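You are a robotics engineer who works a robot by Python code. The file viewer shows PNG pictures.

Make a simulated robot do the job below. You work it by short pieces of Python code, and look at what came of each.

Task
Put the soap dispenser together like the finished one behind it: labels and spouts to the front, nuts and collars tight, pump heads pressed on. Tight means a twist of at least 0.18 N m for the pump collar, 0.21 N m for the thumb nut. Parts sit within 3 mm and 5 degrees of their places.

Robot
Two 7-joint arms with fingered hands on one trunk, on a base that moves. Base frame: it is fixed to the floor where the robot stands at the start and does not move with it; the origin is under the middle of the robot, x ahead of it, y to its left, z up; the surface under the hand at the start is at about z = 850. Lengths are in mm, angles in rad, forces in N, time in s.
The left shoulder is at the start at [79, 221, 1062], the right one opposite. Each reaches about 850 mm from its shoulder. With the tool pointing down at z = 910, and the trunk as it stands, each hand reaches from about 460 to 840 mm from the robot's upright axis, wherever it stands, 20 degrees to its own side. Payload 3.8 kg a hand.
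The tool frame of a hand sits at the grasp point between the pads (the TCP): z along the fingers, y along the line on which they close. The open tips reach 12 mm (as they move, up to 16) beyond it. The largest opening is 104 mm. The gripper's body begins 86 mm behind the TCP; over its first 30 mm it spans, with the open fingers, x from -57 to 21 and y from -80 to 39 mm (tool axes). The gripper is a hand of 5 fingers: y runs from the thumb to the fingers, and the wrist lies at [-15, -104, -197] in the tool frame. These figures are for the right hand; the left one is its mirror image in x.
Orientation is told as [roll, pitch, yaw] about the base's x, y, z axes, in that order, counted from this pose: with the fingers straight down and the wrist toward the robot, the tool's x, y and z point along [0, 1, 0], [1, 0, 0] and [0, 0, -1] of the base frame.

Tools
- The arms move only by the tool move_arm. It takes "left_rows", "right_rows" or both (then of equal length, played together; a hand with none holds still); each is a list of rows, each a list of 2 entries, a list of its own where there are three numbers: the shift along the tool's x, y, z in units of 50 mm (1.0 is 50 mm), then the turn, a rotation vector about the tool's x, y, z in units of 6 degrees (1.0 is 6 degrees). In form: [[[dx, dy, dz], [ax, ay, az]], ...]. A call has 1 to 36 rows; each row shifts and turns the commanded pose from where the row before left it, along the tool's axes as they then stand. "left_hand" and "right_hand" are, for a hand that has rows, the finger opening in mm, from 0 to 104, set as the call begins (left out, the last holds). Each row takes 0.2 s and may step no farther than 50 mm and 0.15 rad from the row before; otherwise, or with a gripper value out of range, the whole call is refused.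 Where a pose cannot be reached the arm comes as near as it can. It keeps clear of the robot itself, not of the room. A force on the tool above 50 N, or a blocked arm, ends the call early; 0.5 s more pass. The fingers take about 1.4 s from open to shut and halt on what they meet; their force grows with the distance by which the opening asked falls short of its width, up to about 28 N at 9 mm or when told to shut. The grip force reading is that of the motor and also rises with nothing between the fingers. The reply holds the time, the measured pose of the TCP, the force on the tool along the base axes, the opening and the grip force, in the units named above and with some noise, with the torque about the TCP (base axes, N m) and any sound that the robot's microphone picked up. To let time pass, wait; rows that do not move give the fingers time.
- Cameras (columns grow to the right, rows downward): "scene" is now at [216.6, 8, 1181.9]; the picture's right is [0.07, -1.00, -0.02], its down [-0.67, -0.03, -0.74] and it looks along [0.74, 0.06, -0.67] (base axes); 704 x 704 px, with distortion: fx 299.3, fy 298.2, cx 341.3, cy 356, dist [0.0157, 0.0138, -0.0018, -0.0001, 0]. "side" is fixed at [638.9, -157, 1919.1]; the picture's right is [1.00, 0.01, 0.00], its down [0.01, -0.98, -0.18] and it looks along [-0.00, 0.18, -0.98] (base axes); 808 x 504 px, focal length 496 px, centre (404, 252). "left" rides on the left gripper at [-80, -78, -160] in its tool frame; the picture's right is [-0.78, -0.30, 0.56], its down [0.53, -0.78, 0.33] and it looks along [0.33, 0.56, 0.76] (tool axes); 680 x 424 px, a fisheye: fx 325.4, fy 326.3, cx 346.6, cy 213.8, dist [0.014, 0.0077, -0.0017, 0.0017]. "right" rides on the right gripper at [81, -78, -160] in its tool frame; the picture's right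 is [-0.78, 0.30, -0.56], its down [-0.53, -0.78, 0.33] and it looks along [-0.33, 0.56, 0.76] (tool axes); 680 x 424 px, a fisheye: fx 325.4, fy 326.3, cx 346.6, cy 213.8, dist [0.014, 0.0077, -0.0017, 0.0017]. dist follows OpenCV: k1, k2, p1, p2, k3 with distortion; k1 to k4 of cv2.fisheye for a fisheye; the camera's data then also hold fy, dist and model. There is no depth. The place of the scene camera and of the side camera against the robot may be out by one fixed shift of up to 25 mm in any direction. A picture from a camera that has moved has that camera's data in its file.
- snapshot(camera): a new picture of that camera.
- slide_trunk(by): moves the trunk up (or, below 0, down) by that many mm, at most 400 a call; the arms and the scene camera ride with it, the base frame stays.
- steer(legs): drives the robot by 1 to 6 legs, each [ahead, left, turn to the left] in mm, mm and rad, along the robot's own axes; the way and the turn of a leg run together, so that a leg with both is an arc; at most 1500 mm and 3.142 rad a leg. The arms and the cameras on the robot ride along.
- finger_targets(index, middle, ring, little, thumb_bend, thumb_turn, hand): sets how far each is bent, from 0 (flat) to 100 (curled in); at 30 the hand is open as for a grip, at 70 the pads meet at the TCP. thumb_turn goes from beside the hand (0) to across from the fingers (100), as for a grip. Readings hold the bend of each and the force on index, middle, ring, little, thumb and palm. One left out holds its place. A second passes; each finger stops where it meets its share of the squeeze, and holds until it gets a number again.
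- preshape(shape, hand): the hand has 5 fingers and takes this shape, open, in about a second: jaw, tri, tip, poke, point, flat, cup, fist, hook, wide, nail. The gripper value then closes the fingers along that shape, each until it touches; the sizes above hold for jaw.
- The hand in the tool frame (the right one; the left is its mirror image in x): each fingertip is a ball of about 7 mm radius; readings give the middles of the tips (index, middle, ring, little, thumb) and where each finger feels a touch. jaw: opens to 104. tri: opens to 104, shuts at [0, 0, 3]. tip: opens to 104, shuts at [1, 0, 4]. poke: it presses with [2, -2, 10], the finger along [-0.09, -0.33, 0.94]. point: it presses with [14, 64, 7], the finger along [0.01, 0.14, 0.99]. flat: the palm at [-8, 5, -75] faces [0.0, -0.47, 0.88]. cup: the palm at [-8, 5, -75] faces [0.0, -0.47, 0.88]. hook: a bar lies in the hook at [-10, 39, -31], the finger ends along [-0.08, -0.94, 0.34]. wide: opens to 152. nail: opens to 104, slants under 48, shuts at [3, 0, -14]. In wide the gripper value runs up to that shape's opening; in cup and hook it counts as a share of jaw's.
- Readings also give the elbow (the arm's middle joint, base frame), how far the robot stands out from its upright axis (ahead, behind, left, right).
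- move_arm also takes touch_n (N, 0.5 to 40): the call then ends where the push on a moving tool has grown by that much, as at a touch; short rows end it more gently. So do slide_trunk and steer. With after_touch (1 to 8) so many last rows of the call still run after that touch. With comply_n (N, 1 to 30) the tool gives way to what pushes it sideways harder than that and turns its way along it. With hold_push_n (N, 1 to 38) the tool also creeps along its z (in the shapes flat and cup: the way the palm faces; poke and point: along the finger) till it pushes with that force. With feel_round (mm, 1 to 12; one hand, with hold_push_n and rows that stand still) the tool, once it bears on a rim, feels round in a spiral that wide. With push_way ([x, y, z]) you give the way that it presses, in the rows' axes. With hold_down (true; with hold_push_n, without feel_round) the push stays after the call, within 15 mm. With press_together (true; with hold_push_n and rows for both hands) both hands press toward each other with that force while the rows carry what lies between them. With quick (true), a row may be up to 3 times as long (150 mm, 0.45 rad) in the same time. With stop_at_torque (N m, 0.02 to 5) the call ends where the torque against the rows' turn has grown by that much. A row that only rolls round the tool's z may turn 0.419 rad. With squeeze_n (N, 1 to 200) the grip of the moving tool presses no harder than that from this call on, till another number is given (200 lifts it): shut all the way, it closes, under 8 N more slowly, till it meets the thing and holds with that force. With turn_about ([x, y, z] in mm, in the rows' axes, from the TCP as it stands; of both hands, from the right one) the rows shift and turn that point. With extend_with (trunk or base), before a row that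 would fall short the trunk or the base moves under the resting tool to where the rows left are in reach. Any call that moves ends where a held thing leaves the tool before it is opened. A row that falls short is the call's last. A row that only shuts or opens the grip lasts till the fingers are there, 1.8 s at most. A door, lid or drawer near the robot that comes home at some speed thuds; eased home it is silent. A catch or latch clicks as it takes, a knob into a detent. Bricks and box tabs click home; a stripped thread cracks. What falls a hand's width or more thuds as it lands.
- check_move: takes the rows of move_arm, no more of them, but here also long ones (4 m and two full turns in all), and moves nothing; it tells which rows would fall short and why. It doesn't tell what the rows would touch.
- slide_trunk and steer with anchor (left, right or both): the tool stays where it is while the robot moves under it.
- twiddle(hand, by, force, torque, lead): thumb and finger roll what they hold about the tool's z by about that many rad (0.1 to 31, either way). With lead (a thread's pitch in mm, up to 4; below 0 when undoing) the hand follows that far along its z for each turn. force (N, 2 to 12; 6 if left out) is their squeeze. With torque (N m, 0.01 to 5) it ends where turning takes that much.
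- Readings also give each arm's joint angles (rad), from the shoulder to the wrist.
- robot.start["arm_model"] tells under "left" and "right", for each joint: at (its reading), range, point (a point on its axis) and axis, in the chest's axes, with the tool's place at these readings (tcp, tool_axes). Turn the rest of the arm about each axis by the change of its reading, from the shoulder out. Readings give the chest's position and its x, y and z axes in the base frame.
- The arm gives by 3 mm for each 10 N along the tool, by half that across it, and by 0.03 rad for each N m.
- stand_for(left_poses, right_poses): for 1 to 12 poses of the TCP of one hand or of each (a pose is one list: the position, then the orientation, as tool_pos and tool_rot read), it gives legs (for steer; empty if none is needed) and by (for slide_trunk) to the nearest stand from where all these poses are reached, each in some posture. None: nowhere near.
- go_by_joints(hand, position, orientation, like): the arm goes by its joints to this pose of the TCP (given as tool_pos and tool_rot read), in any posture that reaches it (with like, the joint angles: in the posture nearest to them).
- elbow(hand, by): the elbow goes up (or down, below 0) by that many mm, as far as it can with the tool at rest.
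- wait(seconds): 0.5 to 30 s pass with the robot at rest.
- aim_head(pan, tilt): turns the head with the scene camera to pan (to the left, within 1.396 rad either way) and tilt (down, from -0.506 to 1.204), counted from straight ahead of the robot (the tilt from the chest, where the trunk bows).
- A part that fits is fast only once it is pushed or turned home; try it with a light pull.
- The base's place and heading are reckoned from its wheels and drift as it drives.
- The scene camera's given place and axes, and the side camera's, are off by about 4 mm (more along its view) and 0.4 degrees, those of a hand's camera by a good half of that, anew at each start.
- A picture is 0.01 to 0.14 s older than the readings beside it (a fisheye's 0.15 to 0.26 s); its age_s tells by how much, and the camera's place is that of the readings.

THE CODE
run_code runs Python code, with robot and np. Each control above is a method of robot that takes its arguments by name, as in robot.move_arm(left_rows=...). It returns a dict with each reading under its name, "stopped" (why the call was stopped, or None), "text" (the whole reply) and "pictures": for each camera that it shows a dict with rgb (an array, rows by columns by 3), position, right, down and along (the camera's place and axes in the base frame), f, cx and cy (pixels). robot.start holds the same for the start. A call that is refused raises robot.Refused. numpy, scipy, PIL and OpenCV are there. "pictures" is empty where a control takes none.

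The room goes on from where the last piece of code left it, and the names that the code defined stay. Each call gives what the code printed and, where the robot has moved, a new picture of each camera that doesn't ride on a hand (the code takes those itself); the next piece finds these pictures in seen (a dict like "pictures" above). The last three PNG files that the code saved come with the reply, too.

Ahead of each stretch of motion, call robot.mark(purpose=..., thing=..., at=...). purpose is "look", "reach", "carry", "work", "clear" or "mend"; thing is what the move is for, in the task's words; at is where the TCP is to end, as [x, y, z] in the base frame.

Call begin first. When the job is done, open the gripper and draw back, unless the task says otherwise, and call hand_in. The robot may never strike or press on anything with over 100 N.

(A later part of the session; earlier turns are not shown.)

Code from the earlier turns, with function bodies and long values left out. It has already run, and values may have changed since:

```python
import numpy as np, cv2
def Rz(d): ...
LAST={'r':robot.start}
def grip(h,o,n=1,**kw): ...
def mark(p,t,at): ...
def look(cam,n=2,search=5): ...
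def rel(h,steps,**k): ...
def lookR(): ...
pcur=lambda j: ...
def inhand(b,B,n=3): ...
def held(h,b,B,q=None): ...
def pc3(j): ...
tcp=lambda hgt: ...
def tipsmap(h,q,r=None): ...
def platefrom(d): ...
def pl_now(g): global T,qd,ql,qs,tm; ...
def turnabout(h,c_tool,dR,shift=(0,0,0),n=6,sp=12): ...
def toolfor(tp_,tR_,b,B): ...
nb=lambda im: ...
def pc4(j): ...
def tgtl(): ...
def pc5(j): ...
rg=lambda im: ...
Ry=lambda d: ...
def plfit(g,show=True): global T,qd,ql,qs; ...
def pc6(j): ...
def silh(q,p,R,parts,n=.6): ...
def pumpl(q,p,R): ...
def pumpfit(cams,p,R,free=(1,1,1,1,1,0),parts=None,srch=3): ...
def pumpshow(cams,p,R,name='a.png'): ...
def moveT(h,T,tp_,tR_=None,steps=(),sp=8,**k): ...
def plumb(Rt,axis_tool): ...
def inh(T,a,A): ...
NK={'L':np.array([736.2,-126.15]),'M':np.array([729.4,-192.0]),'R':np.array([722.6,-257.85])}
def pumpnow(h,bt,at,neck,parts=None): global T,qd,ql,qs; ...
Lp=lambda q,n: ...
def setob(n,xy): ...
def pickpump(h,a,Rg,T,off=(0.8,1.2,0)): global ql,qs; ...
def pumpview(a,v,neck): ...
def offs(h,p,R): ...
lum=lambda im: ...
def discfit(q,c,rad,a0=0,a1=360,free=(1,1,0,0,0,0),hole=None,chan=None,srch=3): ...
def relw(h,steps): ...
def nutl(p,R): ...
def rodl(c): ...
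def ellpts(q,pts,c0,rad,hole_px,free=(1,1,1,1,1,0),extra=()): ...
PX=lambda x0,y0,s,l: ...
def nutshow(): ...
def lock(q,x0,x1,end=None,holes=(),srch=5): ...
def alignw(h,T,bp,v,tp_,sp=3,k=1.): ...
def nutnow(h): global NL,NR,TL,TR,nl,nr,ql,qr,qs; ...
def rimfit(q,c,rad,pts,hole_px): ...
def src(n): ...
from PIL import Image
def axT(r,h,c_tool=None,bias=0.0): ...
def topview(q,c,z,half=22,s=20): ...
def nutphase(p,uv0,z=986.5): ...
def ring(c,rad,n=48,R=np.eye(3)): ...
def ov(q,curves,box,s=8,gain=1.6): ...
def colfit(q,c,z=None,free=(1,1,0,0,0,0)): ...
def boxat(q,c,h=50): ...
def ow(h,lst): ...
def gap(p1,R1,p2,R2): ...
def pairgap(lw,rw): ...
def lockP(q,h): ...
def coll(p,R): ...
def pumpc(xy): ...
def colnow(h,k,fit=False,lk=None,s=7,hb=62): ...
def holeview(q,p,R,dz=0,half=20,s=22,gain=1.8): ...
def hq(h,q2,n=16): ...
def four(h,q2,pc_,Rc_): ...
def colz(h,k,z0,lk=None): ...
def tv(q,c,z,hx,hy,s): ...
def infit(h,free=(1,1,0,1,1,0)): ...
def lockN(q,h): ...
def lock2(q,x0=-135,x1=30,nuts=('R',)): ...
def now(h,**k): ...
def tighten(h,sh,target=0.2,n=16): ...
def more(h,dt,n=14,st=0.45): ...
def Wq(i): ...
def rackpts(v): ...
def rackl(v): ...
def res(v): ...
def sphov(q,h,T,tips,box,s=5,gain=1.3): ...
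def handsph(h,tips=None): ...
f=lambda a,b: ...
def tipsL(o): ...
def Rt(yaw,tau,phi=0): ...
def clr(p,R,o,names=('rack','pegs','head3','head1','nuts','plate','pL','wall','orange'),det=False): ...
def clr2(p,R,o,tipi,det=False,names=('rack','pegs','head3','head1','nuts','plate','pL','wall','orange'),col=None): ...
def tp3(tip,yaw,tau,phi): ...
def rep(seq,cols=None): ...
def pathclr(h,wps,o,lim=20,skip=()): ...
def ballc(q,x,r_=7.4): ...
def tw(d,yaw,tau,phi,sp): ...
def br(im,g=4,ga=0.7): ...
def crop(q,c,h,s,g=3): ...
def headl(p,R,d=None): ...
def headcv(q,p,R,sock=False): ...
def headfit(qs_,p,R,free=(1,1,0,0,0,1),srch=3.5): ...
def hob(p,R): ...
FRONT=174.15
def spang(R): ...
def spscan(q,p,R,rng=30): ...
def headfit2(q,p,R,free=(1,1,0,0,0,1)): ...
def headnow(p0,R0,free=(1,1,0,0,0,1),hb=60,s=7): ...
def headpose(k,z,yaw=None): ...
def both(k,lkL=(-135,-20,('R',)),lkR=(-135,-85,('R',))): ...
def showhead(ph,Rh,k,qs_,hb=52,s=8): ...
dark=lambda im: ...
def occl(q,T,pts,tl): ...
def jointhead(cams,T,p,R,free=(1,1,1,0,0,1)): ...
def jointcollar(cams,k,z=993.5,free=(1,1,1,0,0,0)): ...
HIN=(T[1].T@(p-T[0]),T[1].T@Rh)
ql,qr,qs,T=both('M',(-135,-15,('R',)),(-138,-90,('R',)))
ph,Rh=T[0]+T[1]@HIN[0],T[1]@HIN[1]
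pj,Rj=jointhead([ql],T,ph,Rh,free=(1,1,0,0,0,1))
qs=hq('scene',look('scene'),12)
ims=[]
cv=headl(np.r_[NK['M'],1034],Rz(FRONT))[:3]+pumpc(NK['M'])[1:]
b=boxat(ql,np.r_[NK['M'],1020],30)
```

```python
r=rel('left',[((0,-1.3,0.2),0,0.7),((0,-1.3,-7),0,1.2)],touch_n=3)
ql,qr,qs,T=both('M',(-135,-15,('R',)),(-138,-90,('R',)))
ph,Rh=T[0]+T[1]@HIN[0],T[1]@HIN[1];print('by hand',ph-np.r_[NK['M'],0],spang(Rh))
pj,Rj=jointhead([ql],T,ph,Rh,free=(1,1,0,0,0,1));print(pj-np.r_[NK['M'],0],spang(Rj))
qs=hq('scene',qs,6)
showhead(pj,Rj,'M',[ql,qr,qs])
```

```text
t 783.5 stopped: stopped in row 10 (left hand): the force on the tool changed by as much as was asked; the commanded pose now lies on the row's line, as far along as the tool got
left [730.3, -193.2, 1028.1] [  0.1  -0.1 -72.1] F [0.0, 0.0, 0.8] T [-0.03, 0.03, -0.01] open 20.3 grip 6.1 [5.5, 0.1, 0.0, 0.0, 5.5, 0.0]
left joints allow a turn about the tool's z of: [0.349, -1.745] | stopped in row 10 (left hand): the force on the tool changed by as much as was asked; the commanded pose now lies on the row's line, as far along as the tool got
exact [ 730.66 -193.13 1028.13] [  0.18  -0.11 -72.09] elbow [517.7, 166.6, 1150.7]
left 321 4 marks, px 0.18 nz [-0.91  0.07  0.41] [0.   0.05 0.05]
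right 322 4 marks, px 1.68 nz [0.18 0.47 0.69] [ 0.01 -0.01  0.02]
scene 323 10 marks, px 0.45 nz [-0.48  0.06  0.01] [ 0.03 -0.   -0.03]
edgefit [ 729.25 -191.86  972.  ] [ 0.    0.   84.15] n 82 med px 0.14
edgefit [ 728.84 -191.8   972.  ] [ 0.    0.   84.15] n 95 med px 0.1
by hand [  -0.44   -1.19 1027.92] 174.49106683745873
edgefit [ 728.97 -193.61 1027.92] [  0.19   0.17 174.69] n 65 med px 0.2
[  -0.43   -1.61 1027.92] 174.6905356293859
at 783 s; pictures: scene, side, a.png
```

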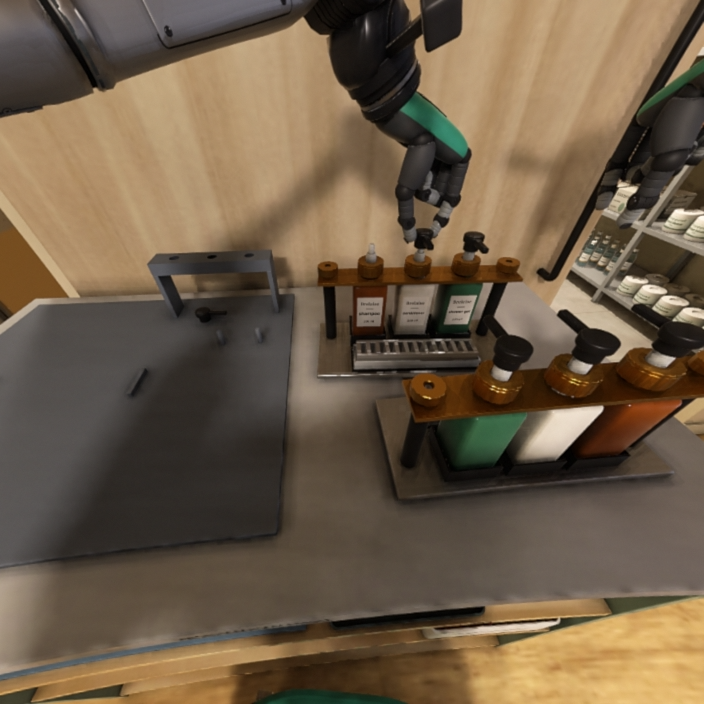

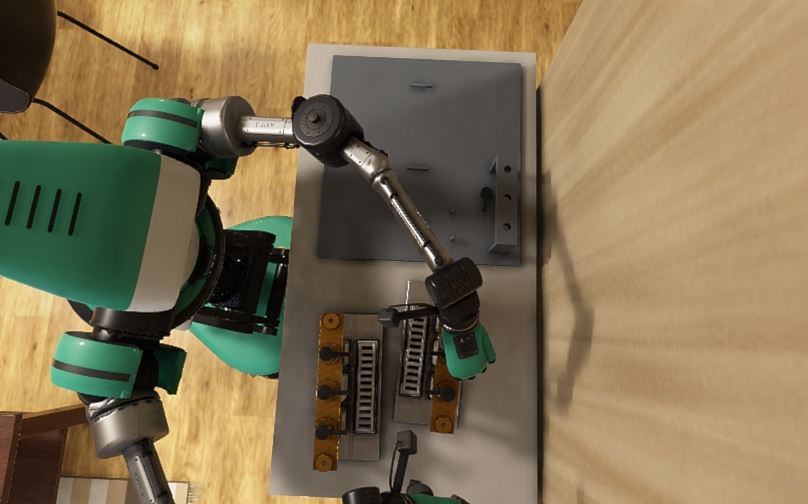

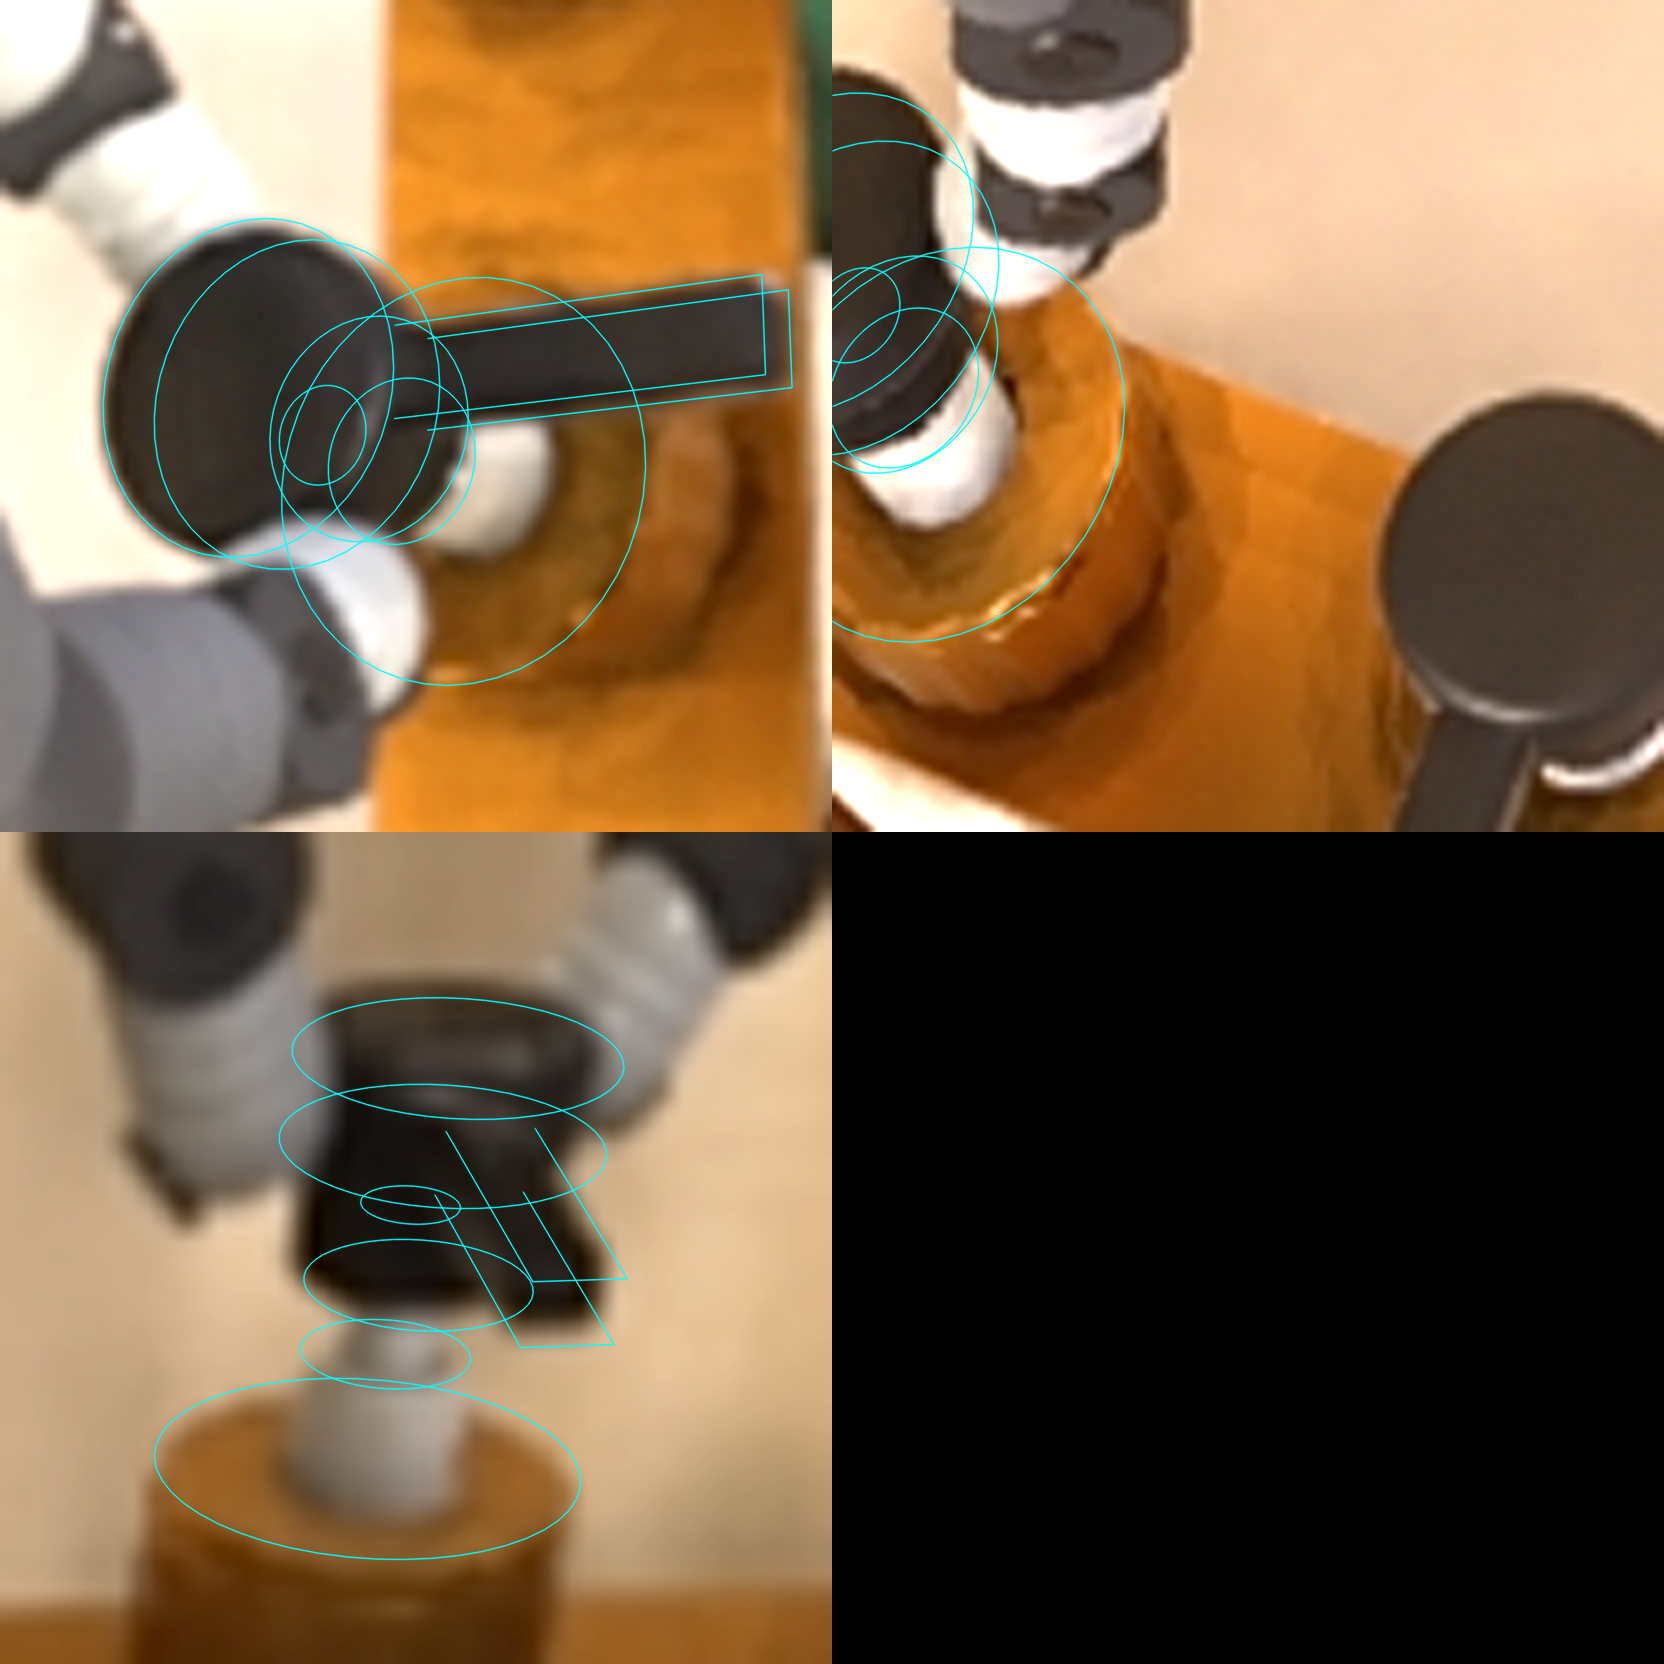

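```python
mark('work','pump head',[*NK['M'],1021])
r=grip('left',0,n=2,squeeze_n=18)
r=rel('left',[((0,0,-13),0,1.3)],touch_n=13);print(r['text'][-400:])
ql,qr,qs,T=both('M',(-135,-15,('R',)),(-138,-90,('R',)))
ph,Rh=T[0]+T[1]@HIN[0],T[1]@HIN[1];print('by hand',ph-np.r_[NK['M'],0],spang(Rh))
pj,Rj=jointhead([ql],T,ph,Rh,free=(1,1,0,0,0,1));print(pj-np.r_[NK['M'],0],spang(Rj))
qs=hq('scene',qs,6)
showhead(np.r_[NK['M'],1023],Rz(FRONT),'M',[ql,qr,qs])
```

```text
t 784.3 stopped: None
left [732.4, -193.4, 1027.5] [  0.1  -0.1 -72.1] F [0.8, -0.9, 0.6] T [-0.01, 0.01, 0.0] open 16.7 grip 15.4 [16.5, 0.0, 0.0, 0.0, 16.1, 0.0]
left joints allow a turn about the tool's z of: [0.349, -1.745]
t 787.2 stopped: None
left [730.4, -192.4, 1019.8] [  0.1  -0.5 -72.2] F [2.6, 2.1, 11.4] T [0.01, -0.01, -0.05] open 18.2 grip 17.9 [17.2, 0.0, 0.0, 0.0, 18.5, 0.0]
left joints allow a turn about the tool's z of: [0.524, -1.745] | heard: snap
exact [ 730.73 -192.28 1020.03] [  0.13  -0.4  -72.22] elbow [518.3, 169.0, 1148.4]
ht_elbow: [309.5, -480.1, 1115.6]
left joints allow a turn about the tool's z of: [0.524, -1.745]
trunk travel left (down, up): [-146.0, 310.0]
robot x, y, heading: [122.3, 3.0, -0.173]
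stands out: [697.0, 365.0, 315.0, 509.0]
chest position: [164.1, -7.3, 1067.4]
chest axes: [[0.954, -0.1688, -0.2479], [0.1742, 0.9847, -0.0004], [0.2442, -0.0428, 0.9688]]
head pan, tilt: [0.07, 0.496]
heard: snap
left 324 4 marks, px 0.30 nz [-1.77 -0.71 -0.64] [-0.01  0.08  0.07]
right 325 4 marks, px 1.40 nz [0.27 0.03 0.84] [-0.01 -0.01  0.01]
scene 326 10 marks, px 0.37 nz [-0.84  0.27  0.85] [ 0.01  0.04 -0.07]
edgefit [ 729.11 -191.36  972.  ] [ 0.    0.   84.15] n 84 med px 0.15
edgefit [ 729.63 -192.73  972.  ] [ 0.    0.   84.15] n 95 med px 0.14
by hand [  -1.18   -1.59 1018.91] 174.36927263261333
edgefit [ 730.   -195.24 1018.91] [  0.48   0.09 170.03] n 62 med px 0.29
[   0.6    -3.24 1018.91] 170.0258084106925
at 787 s; pictures: scene, side, a.png
```

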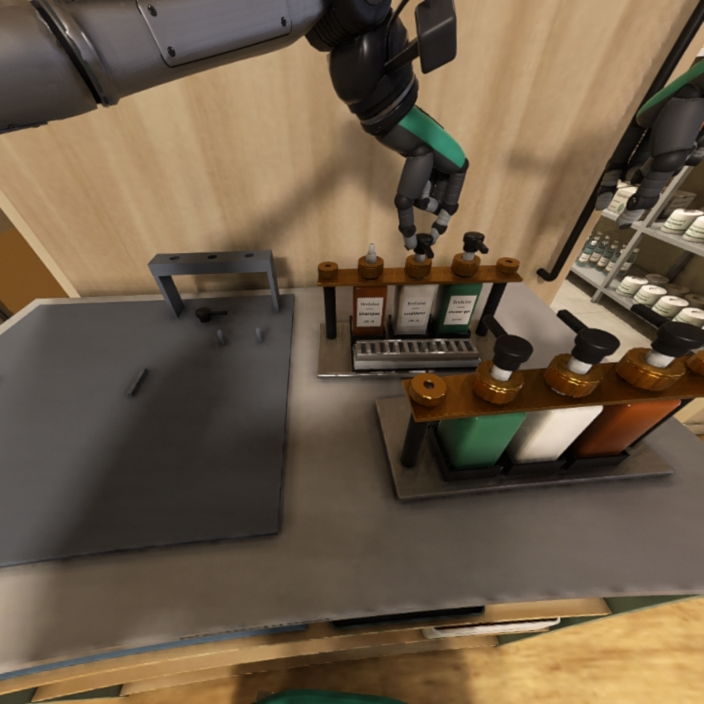

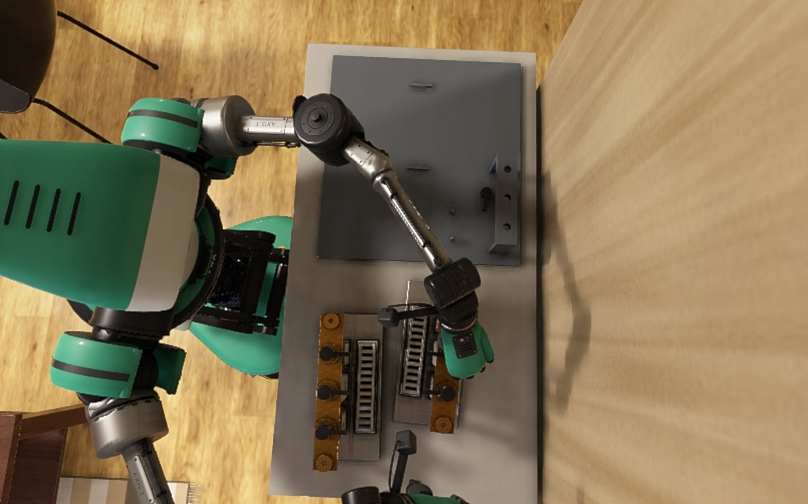

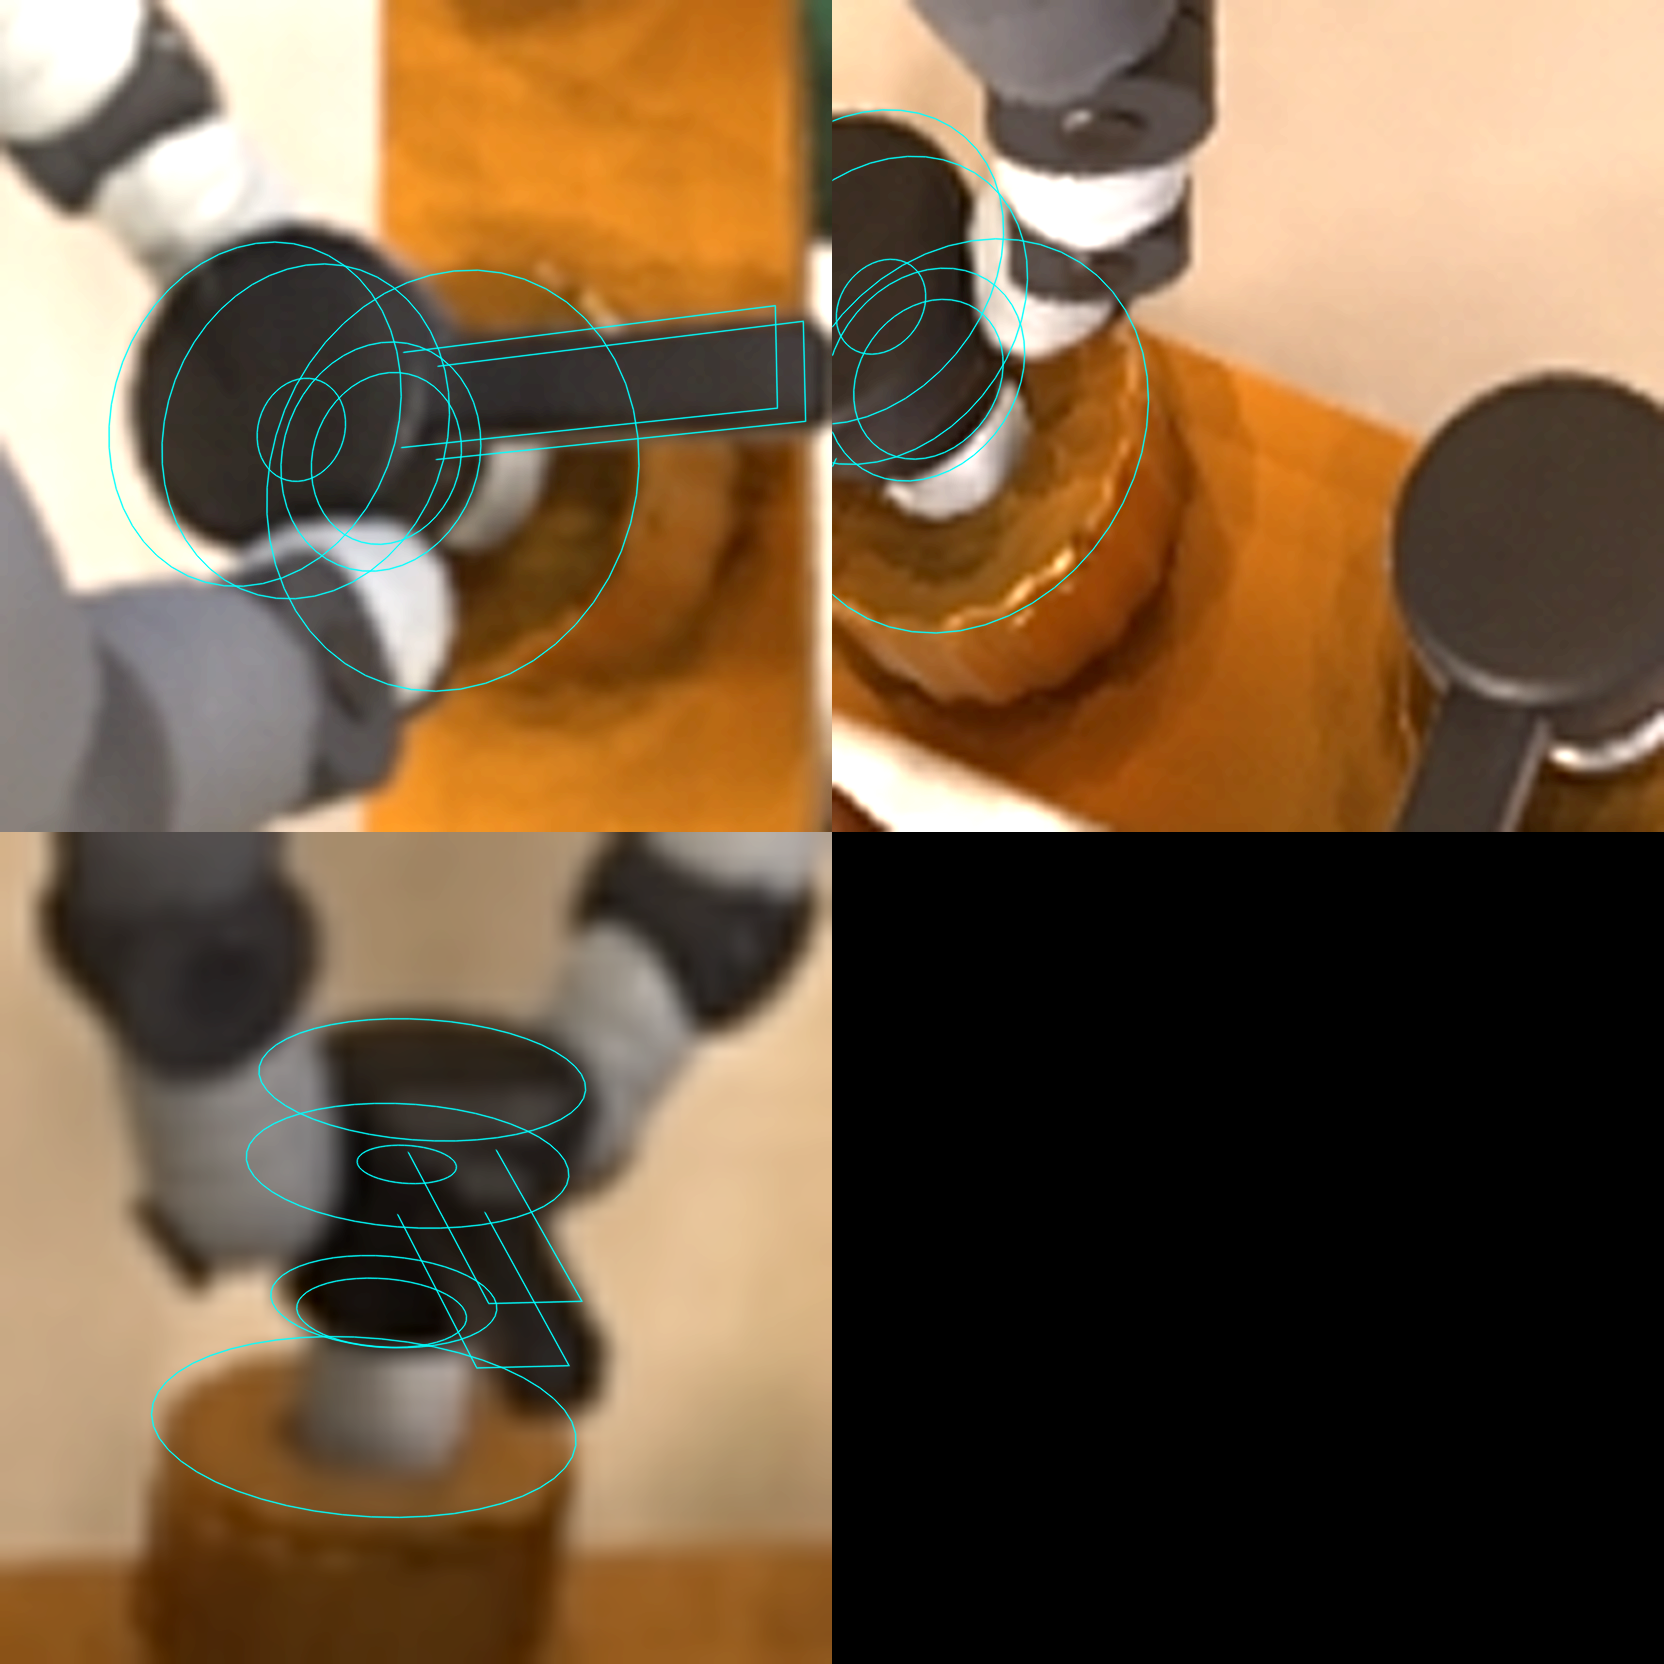

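```python
r=rel('left',[((0,0,7.5),0,1.9)],hold=2)
ql,qr,qs,T=both('M',(-135,-15,('R',)),(-138,-90,('R',)))
ph,Rh=T[0]+T[1]@HIN[0],T[1]@HIN[1];print('by hand',ph-np.r_[NK['M'],0],spang(Rh))
pj,Rj=jointhead([ql],T,np.r_[NK['M'],1023],Rh,free=(1,1,0,0,0,1));print(pj-np.r_[NK['M'],0],spang(Rj))
qs=hq('scene',qs,6)
showhead(np.r_[NK['M'],1023],Rz(FRONT),'M',[ql,qr,qs])
```

```text
t 789.2 stopped: None
left [730.6, -191.8, 1022.2] [  0.2  -0.1 -72.1] F [2.2, 0.2, -1.6] T [-0.03, 0.0, -0.04] open 17.0 grip 18.1 [17.3, 0.0, 0.0, 0.0, 17.6, 0.1]
left joints allow a turn about the tool's z of: [0.524, -1.745]
exact [ 731.17 -191.69 1022.28] [  0.23  -0.09 -72.13] elbow [518.2, 170.1, 1147.1]
left 327 4 marks, px 0.22 nz [1.   0.98 0.98] [ 0.02 -0.04  0.08]
right 328 3 marks, px 0.47 nz [1.55 0.59 0.32] [ 0.03 -0.08 -0.  ]
scene 329 10 marks, px 0.41 nz [-0.3   0.02 -0.26] [ 0.01 -0.01 -0.  ]
edgefit [ 729.65 -192.88  972.  ] [ 0.    0.   84.15] n 94 med px 0.17
edgefit [ 729.51 -192.63  972.  ] [ 0.    0.   84.15] n 100 med px 0.21
by hand [   2.1     2.32 1022.83] 174.43919262908912
edgefit [ 726.99 -193.55 1023.  ] [  0.19   0.2  173.76] n 36 med px 0.12
[  -2.41   -1.55 1023.  ] 173.76054717274576
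at 789 s; pictures: scene, side, a.png
```

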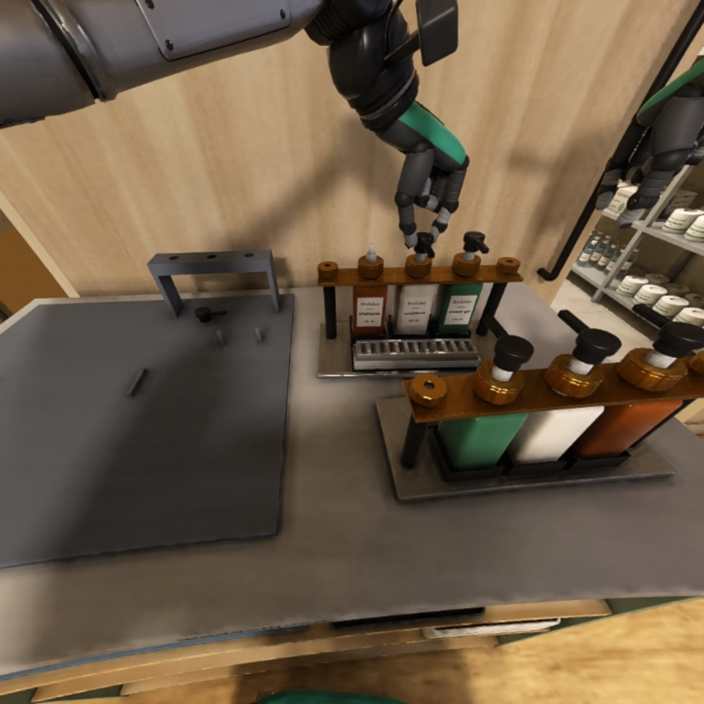

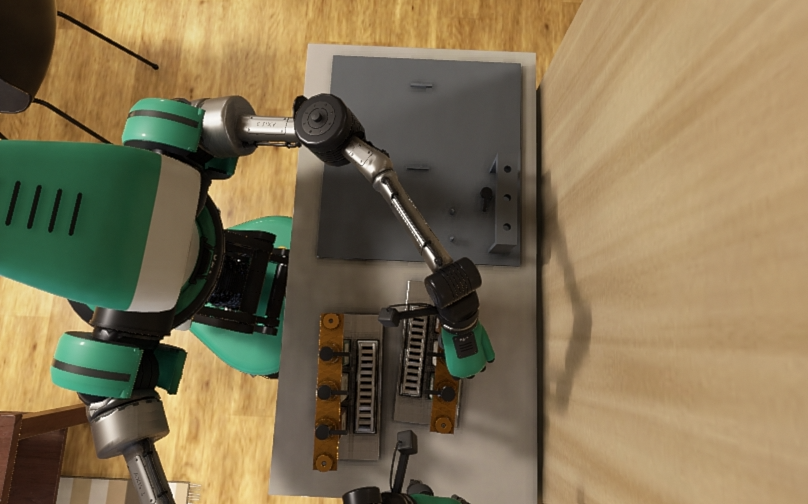

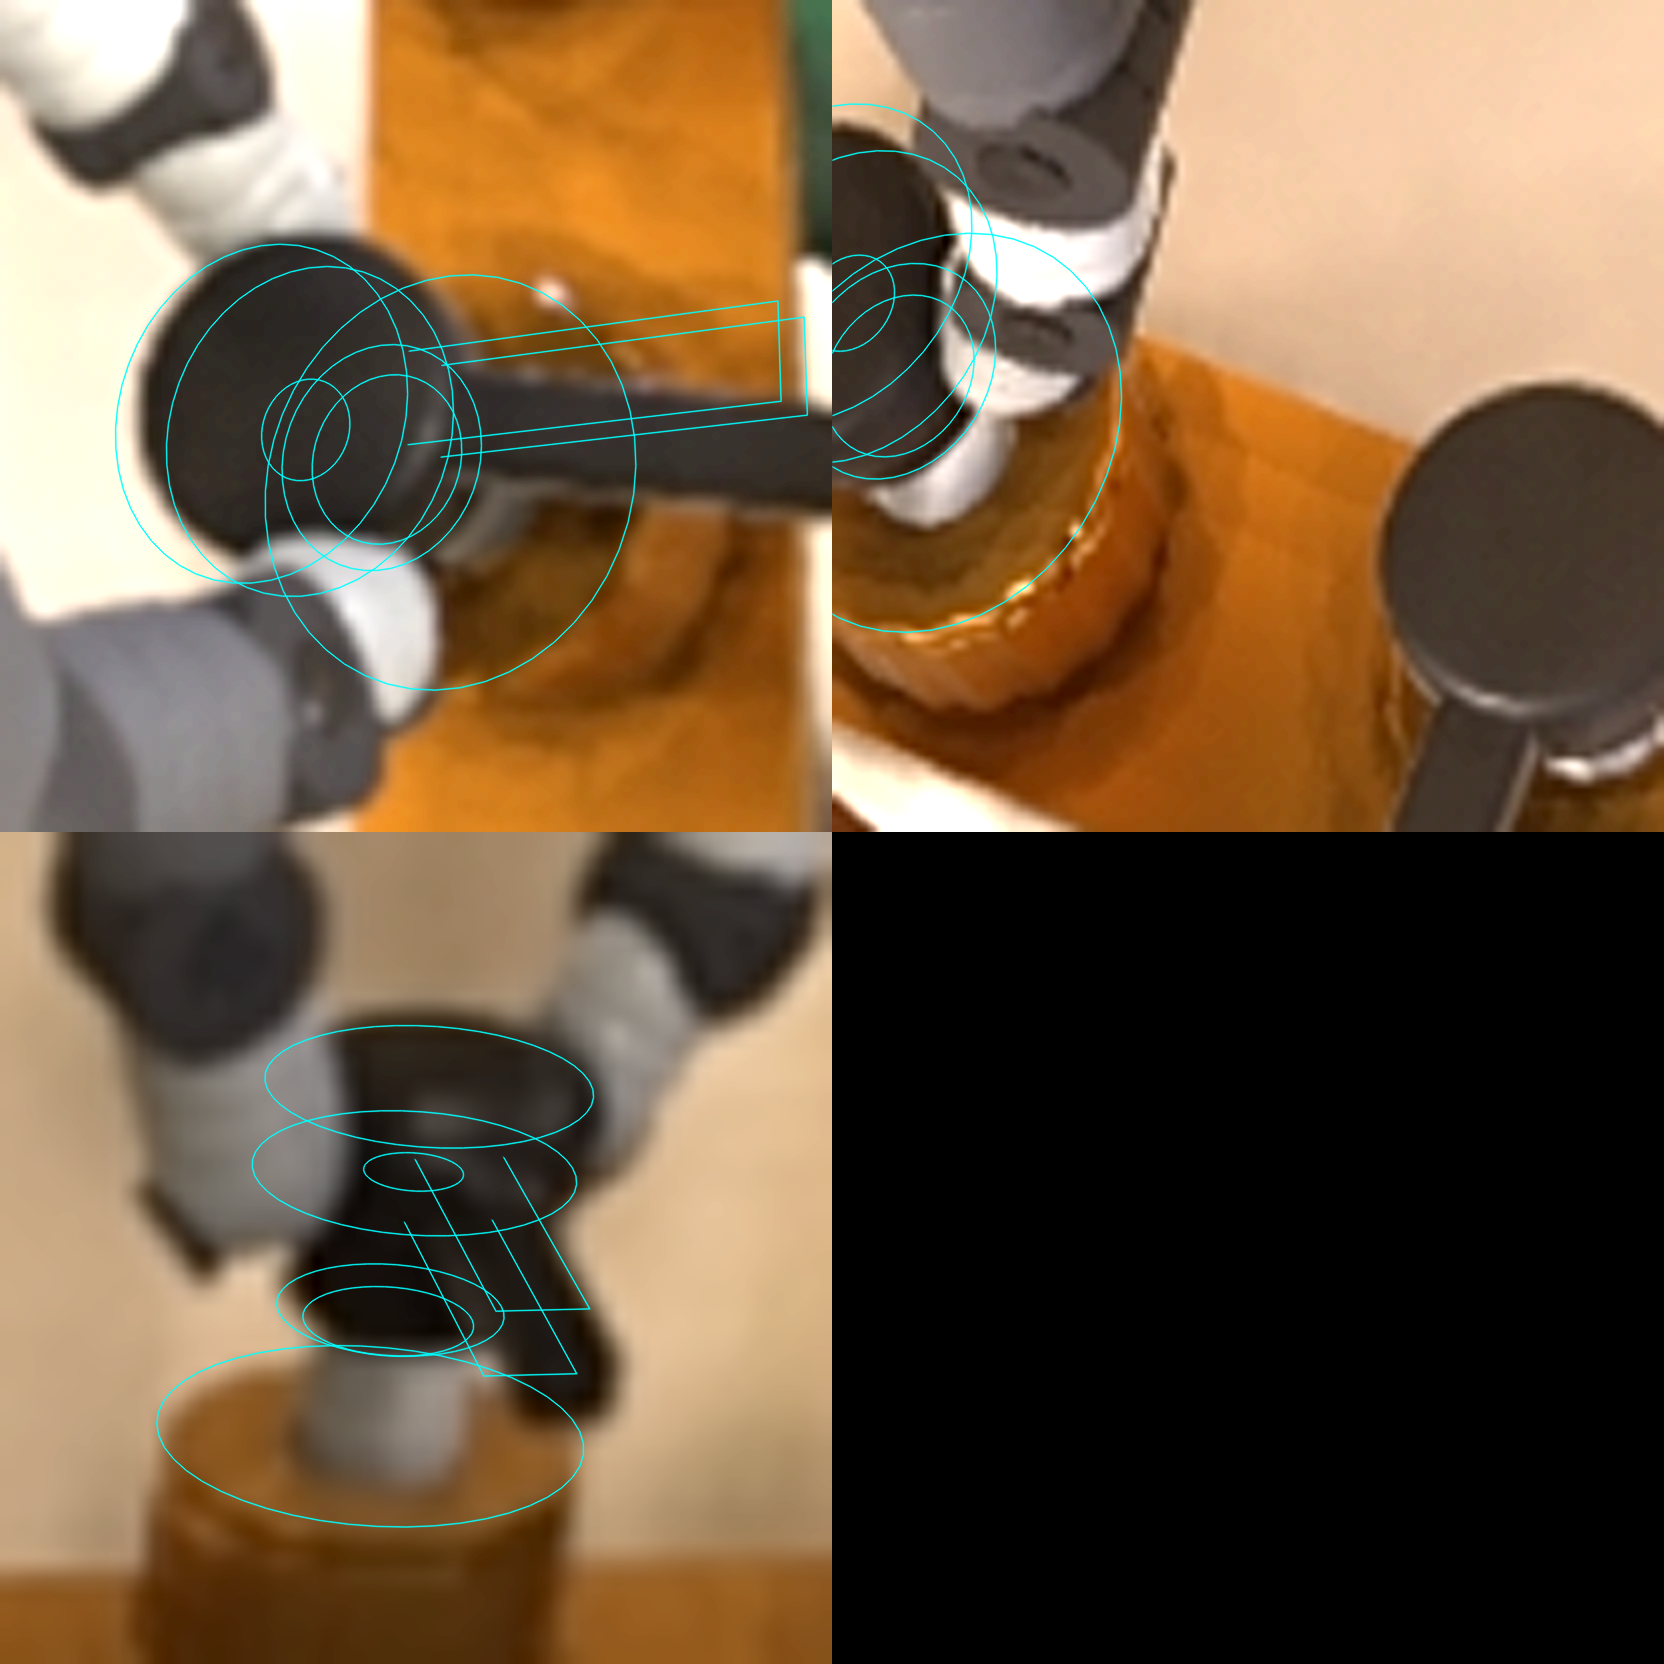

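```python
print(LAST['r']['left_fingertips'])
ql,qr,qs,T=both('M',(-135,-15,('R',)),(-138,-90,('R',)))
qs=hq('scene',qs,6);qd=hq('side',look('side'),6)
showhead(np.r_[NK['M'],1023],Rz(FRONT),'M',[ql,qr,qs,qd],hb=64,s=6)
Image.fromarray(np.vstack([ql['rgb'],qr['rgb']]).astype(np.uint8)).resize((1020,1272)).save('b.png')
```

```text
[[-0.7, 16.6, 3.9], [7.3, -1.7, -59.6], [24.4, -4.3, -66.2], [37.4, -5.7, -71.4], [-3.0, -16.6, 3.3]]
left 330 4 marks, px 0.20 nz [0.99 0.98 0.99] [ 0.02 -0.04  0.08]
right 331 3 marks, px 0.47 nz [1.55 0.59 0.32] [ 0.03 -0.08 -0.  ]
scene 332 10 marks, px 0.43 nz [-0.3   0.05 -0.25] [ 0.01 -0.01 -0.  ]
edgefit [ 729.61 -192.9   972.  ] [ 0.    0.   84.15] n 96 med px 0.2
edgefit [ 729.52 -192.64  972.  ] [ 0.    0.   84.15] n 101 med px 0.22
at 789 s; pictures: a.png, b.png
```

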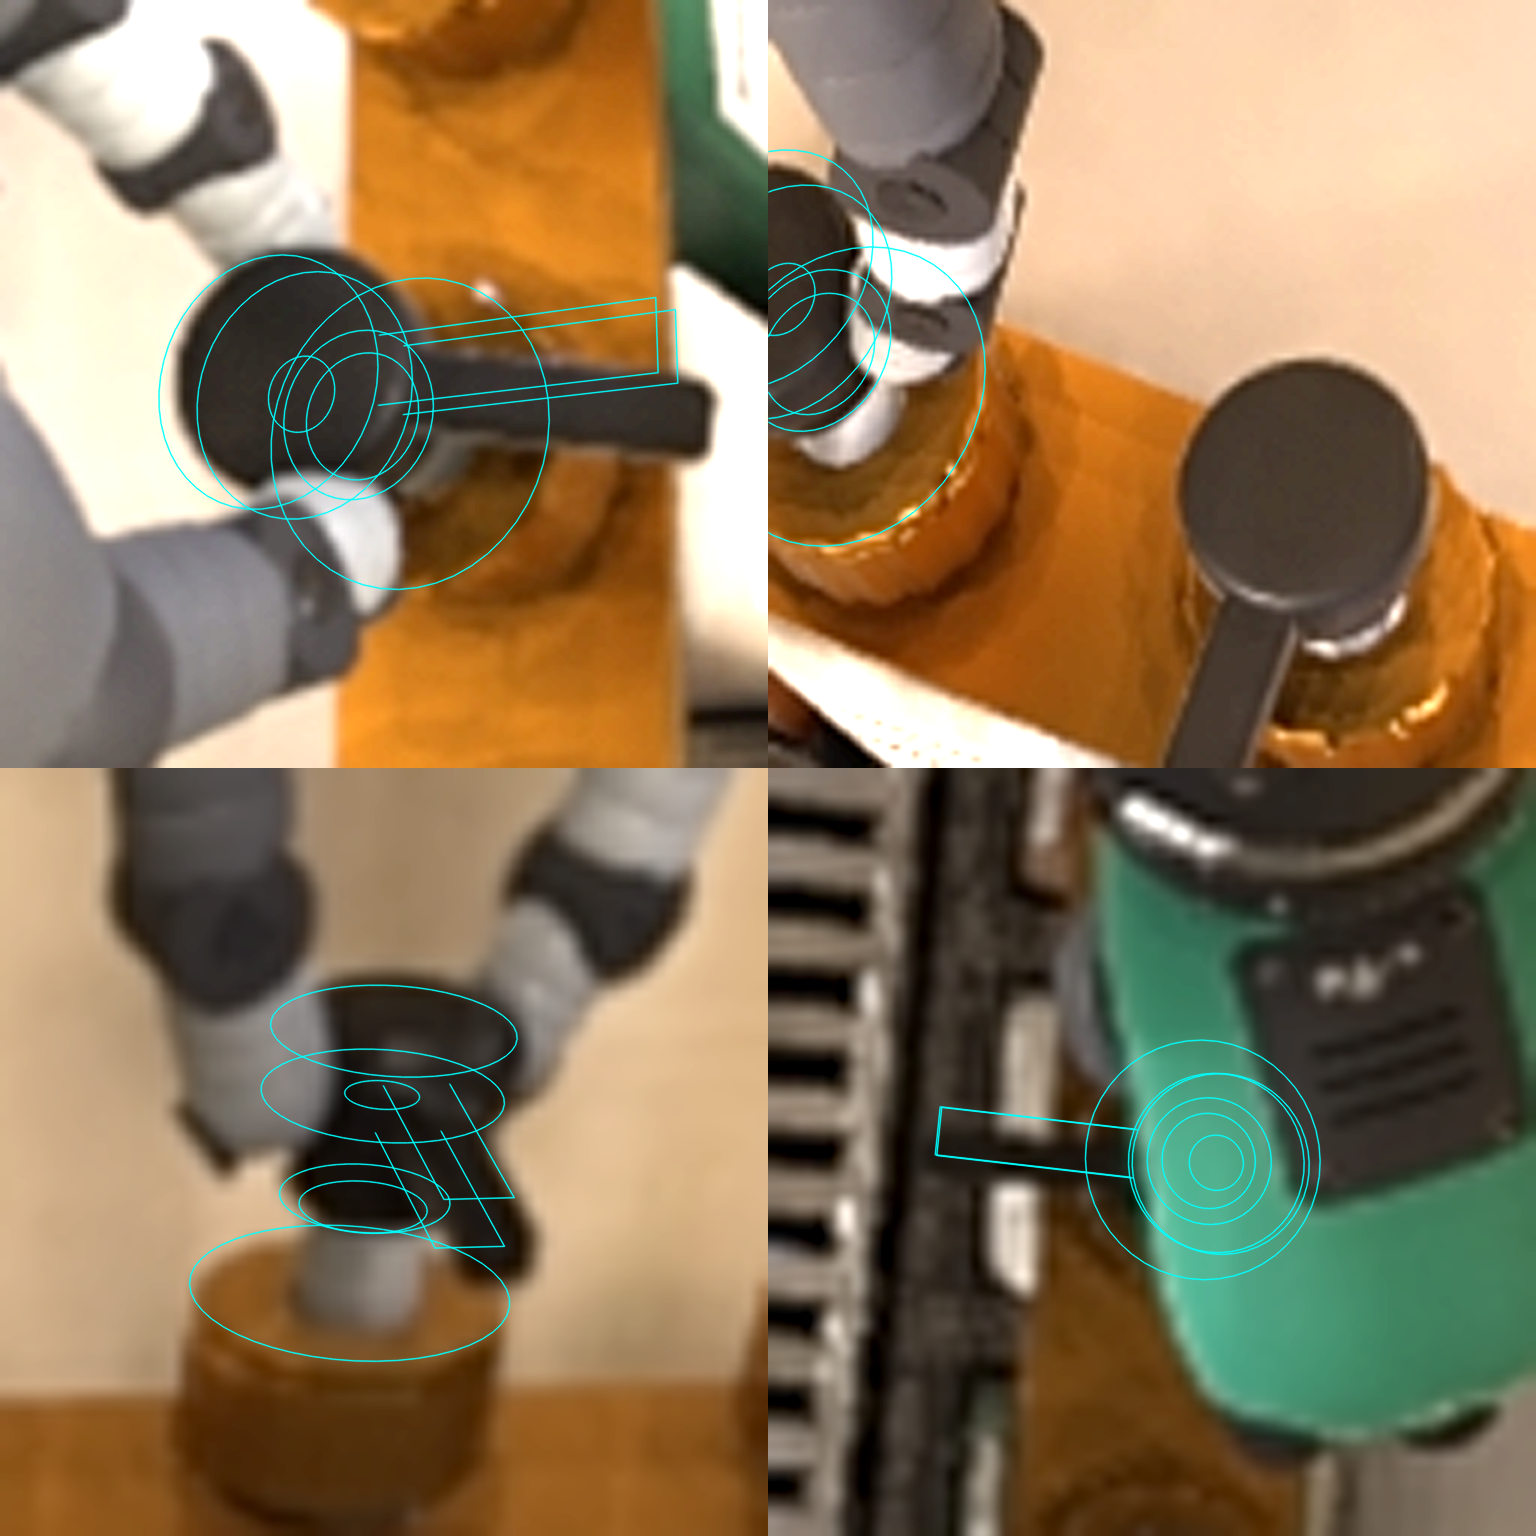

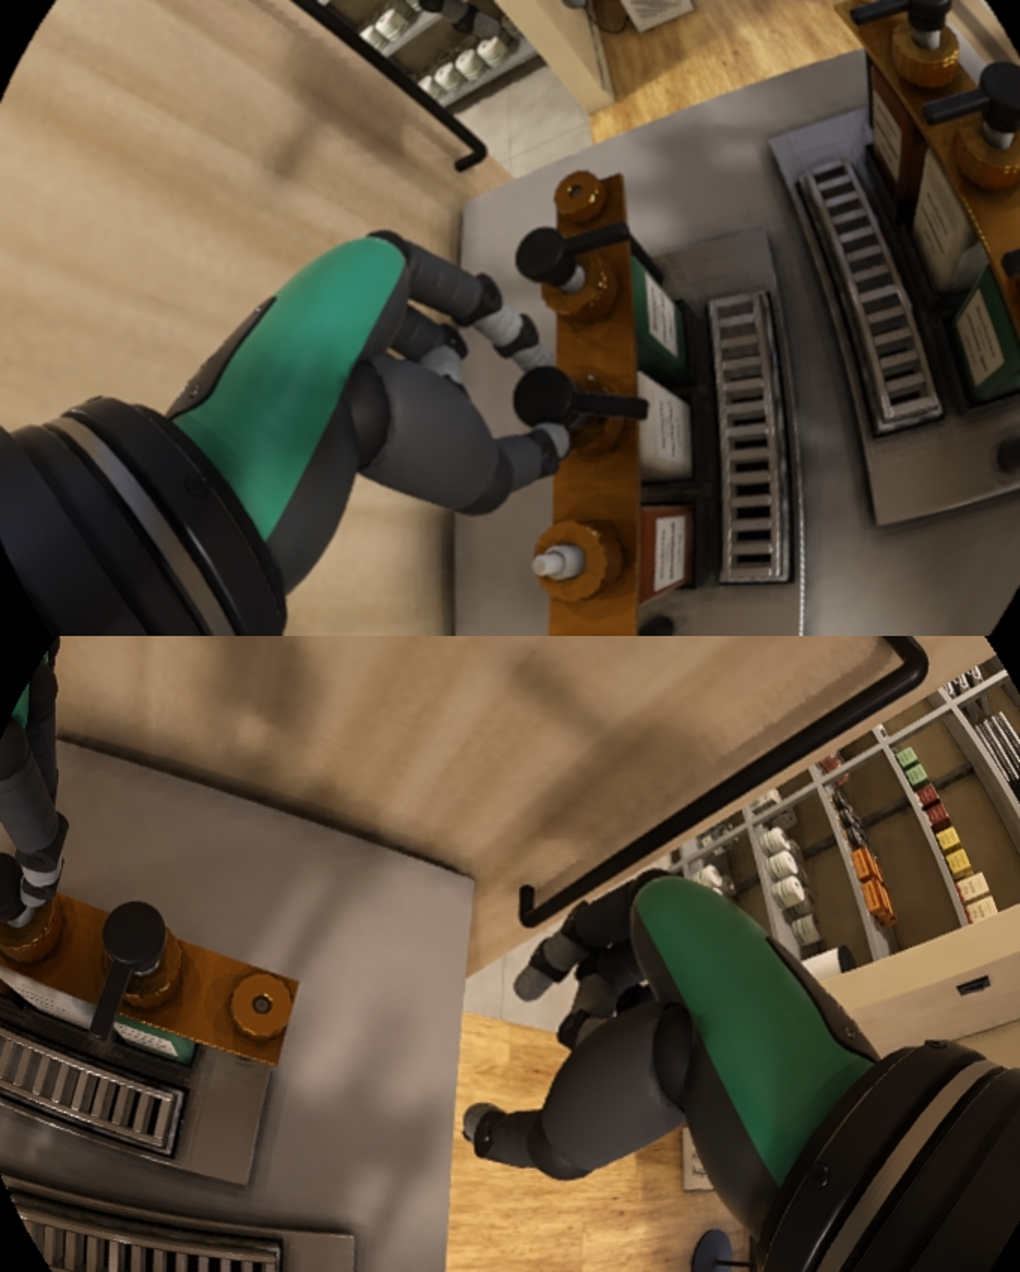

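```python
r=rel('left',[((-0.5,-0.3,-0.5),0,0.5)],opening=0,squeeze_n=4,hold=4)
print(LAST['r']['left_fingertips'])
ql,qr,qs,T=both('M',(-135,-15,('R',)),(-138,-90,('R',)))
qs=hq('scene',qs,6);qd=hq('side',look('side'),6)
showhead(np.r_[NK['M'],1023],Rz(FRONT),'M',[ql,qr,qs,qd],hb=64,s=6)
```

```text
t 791.0 stopped: None
left [730.1, -191.9, 1022.5] [  0.2  -0.2 -72.1] F [1.3, 0.5, -0.6] T [0.02, 0.0, 0.03] open 17.3 grip 4.4 [4.3, 0.1, 0.1, 0.1, 4.4, 0.1]
left joints allow a turn about the tool's z of: [0.349, -1.745]
exact [ 730.42 -192.51 1022.51] [  0.13  -0.12 -72.14] elbow [518.2, 170.1, 1147.1]
[[0.3, 16.9, 4.6], [8.0, -3.2, -55.7], [25.2, -4.7, -63.0], [37.5, -6.5, -68.7], [-2.1, -19.0, 3.2]]
left 334 4 marks, px 0.28 nz [-0.68  0.29 -0.62] [ 0.04  0.02 -0.11]
right 335 4 marks, px 1.65 nz [0.32 0.64 0.71] [ 0.02 -0.01  0.01]
scene 336 10 marks, px 0.52 nz [-0.97  0.71  0.89] [ 0.01  0.05 -0.08]
edgefit [ 729.27 -191.72  972.  ] [ 0.    0.   84.15] n 88 med px 0.16
edgefit [ 729.03 -192.2   972.  ] [ 0.    0.   84.15] n 101 med px 0.26
at 791 s; pictures: scene, side, a.png
```

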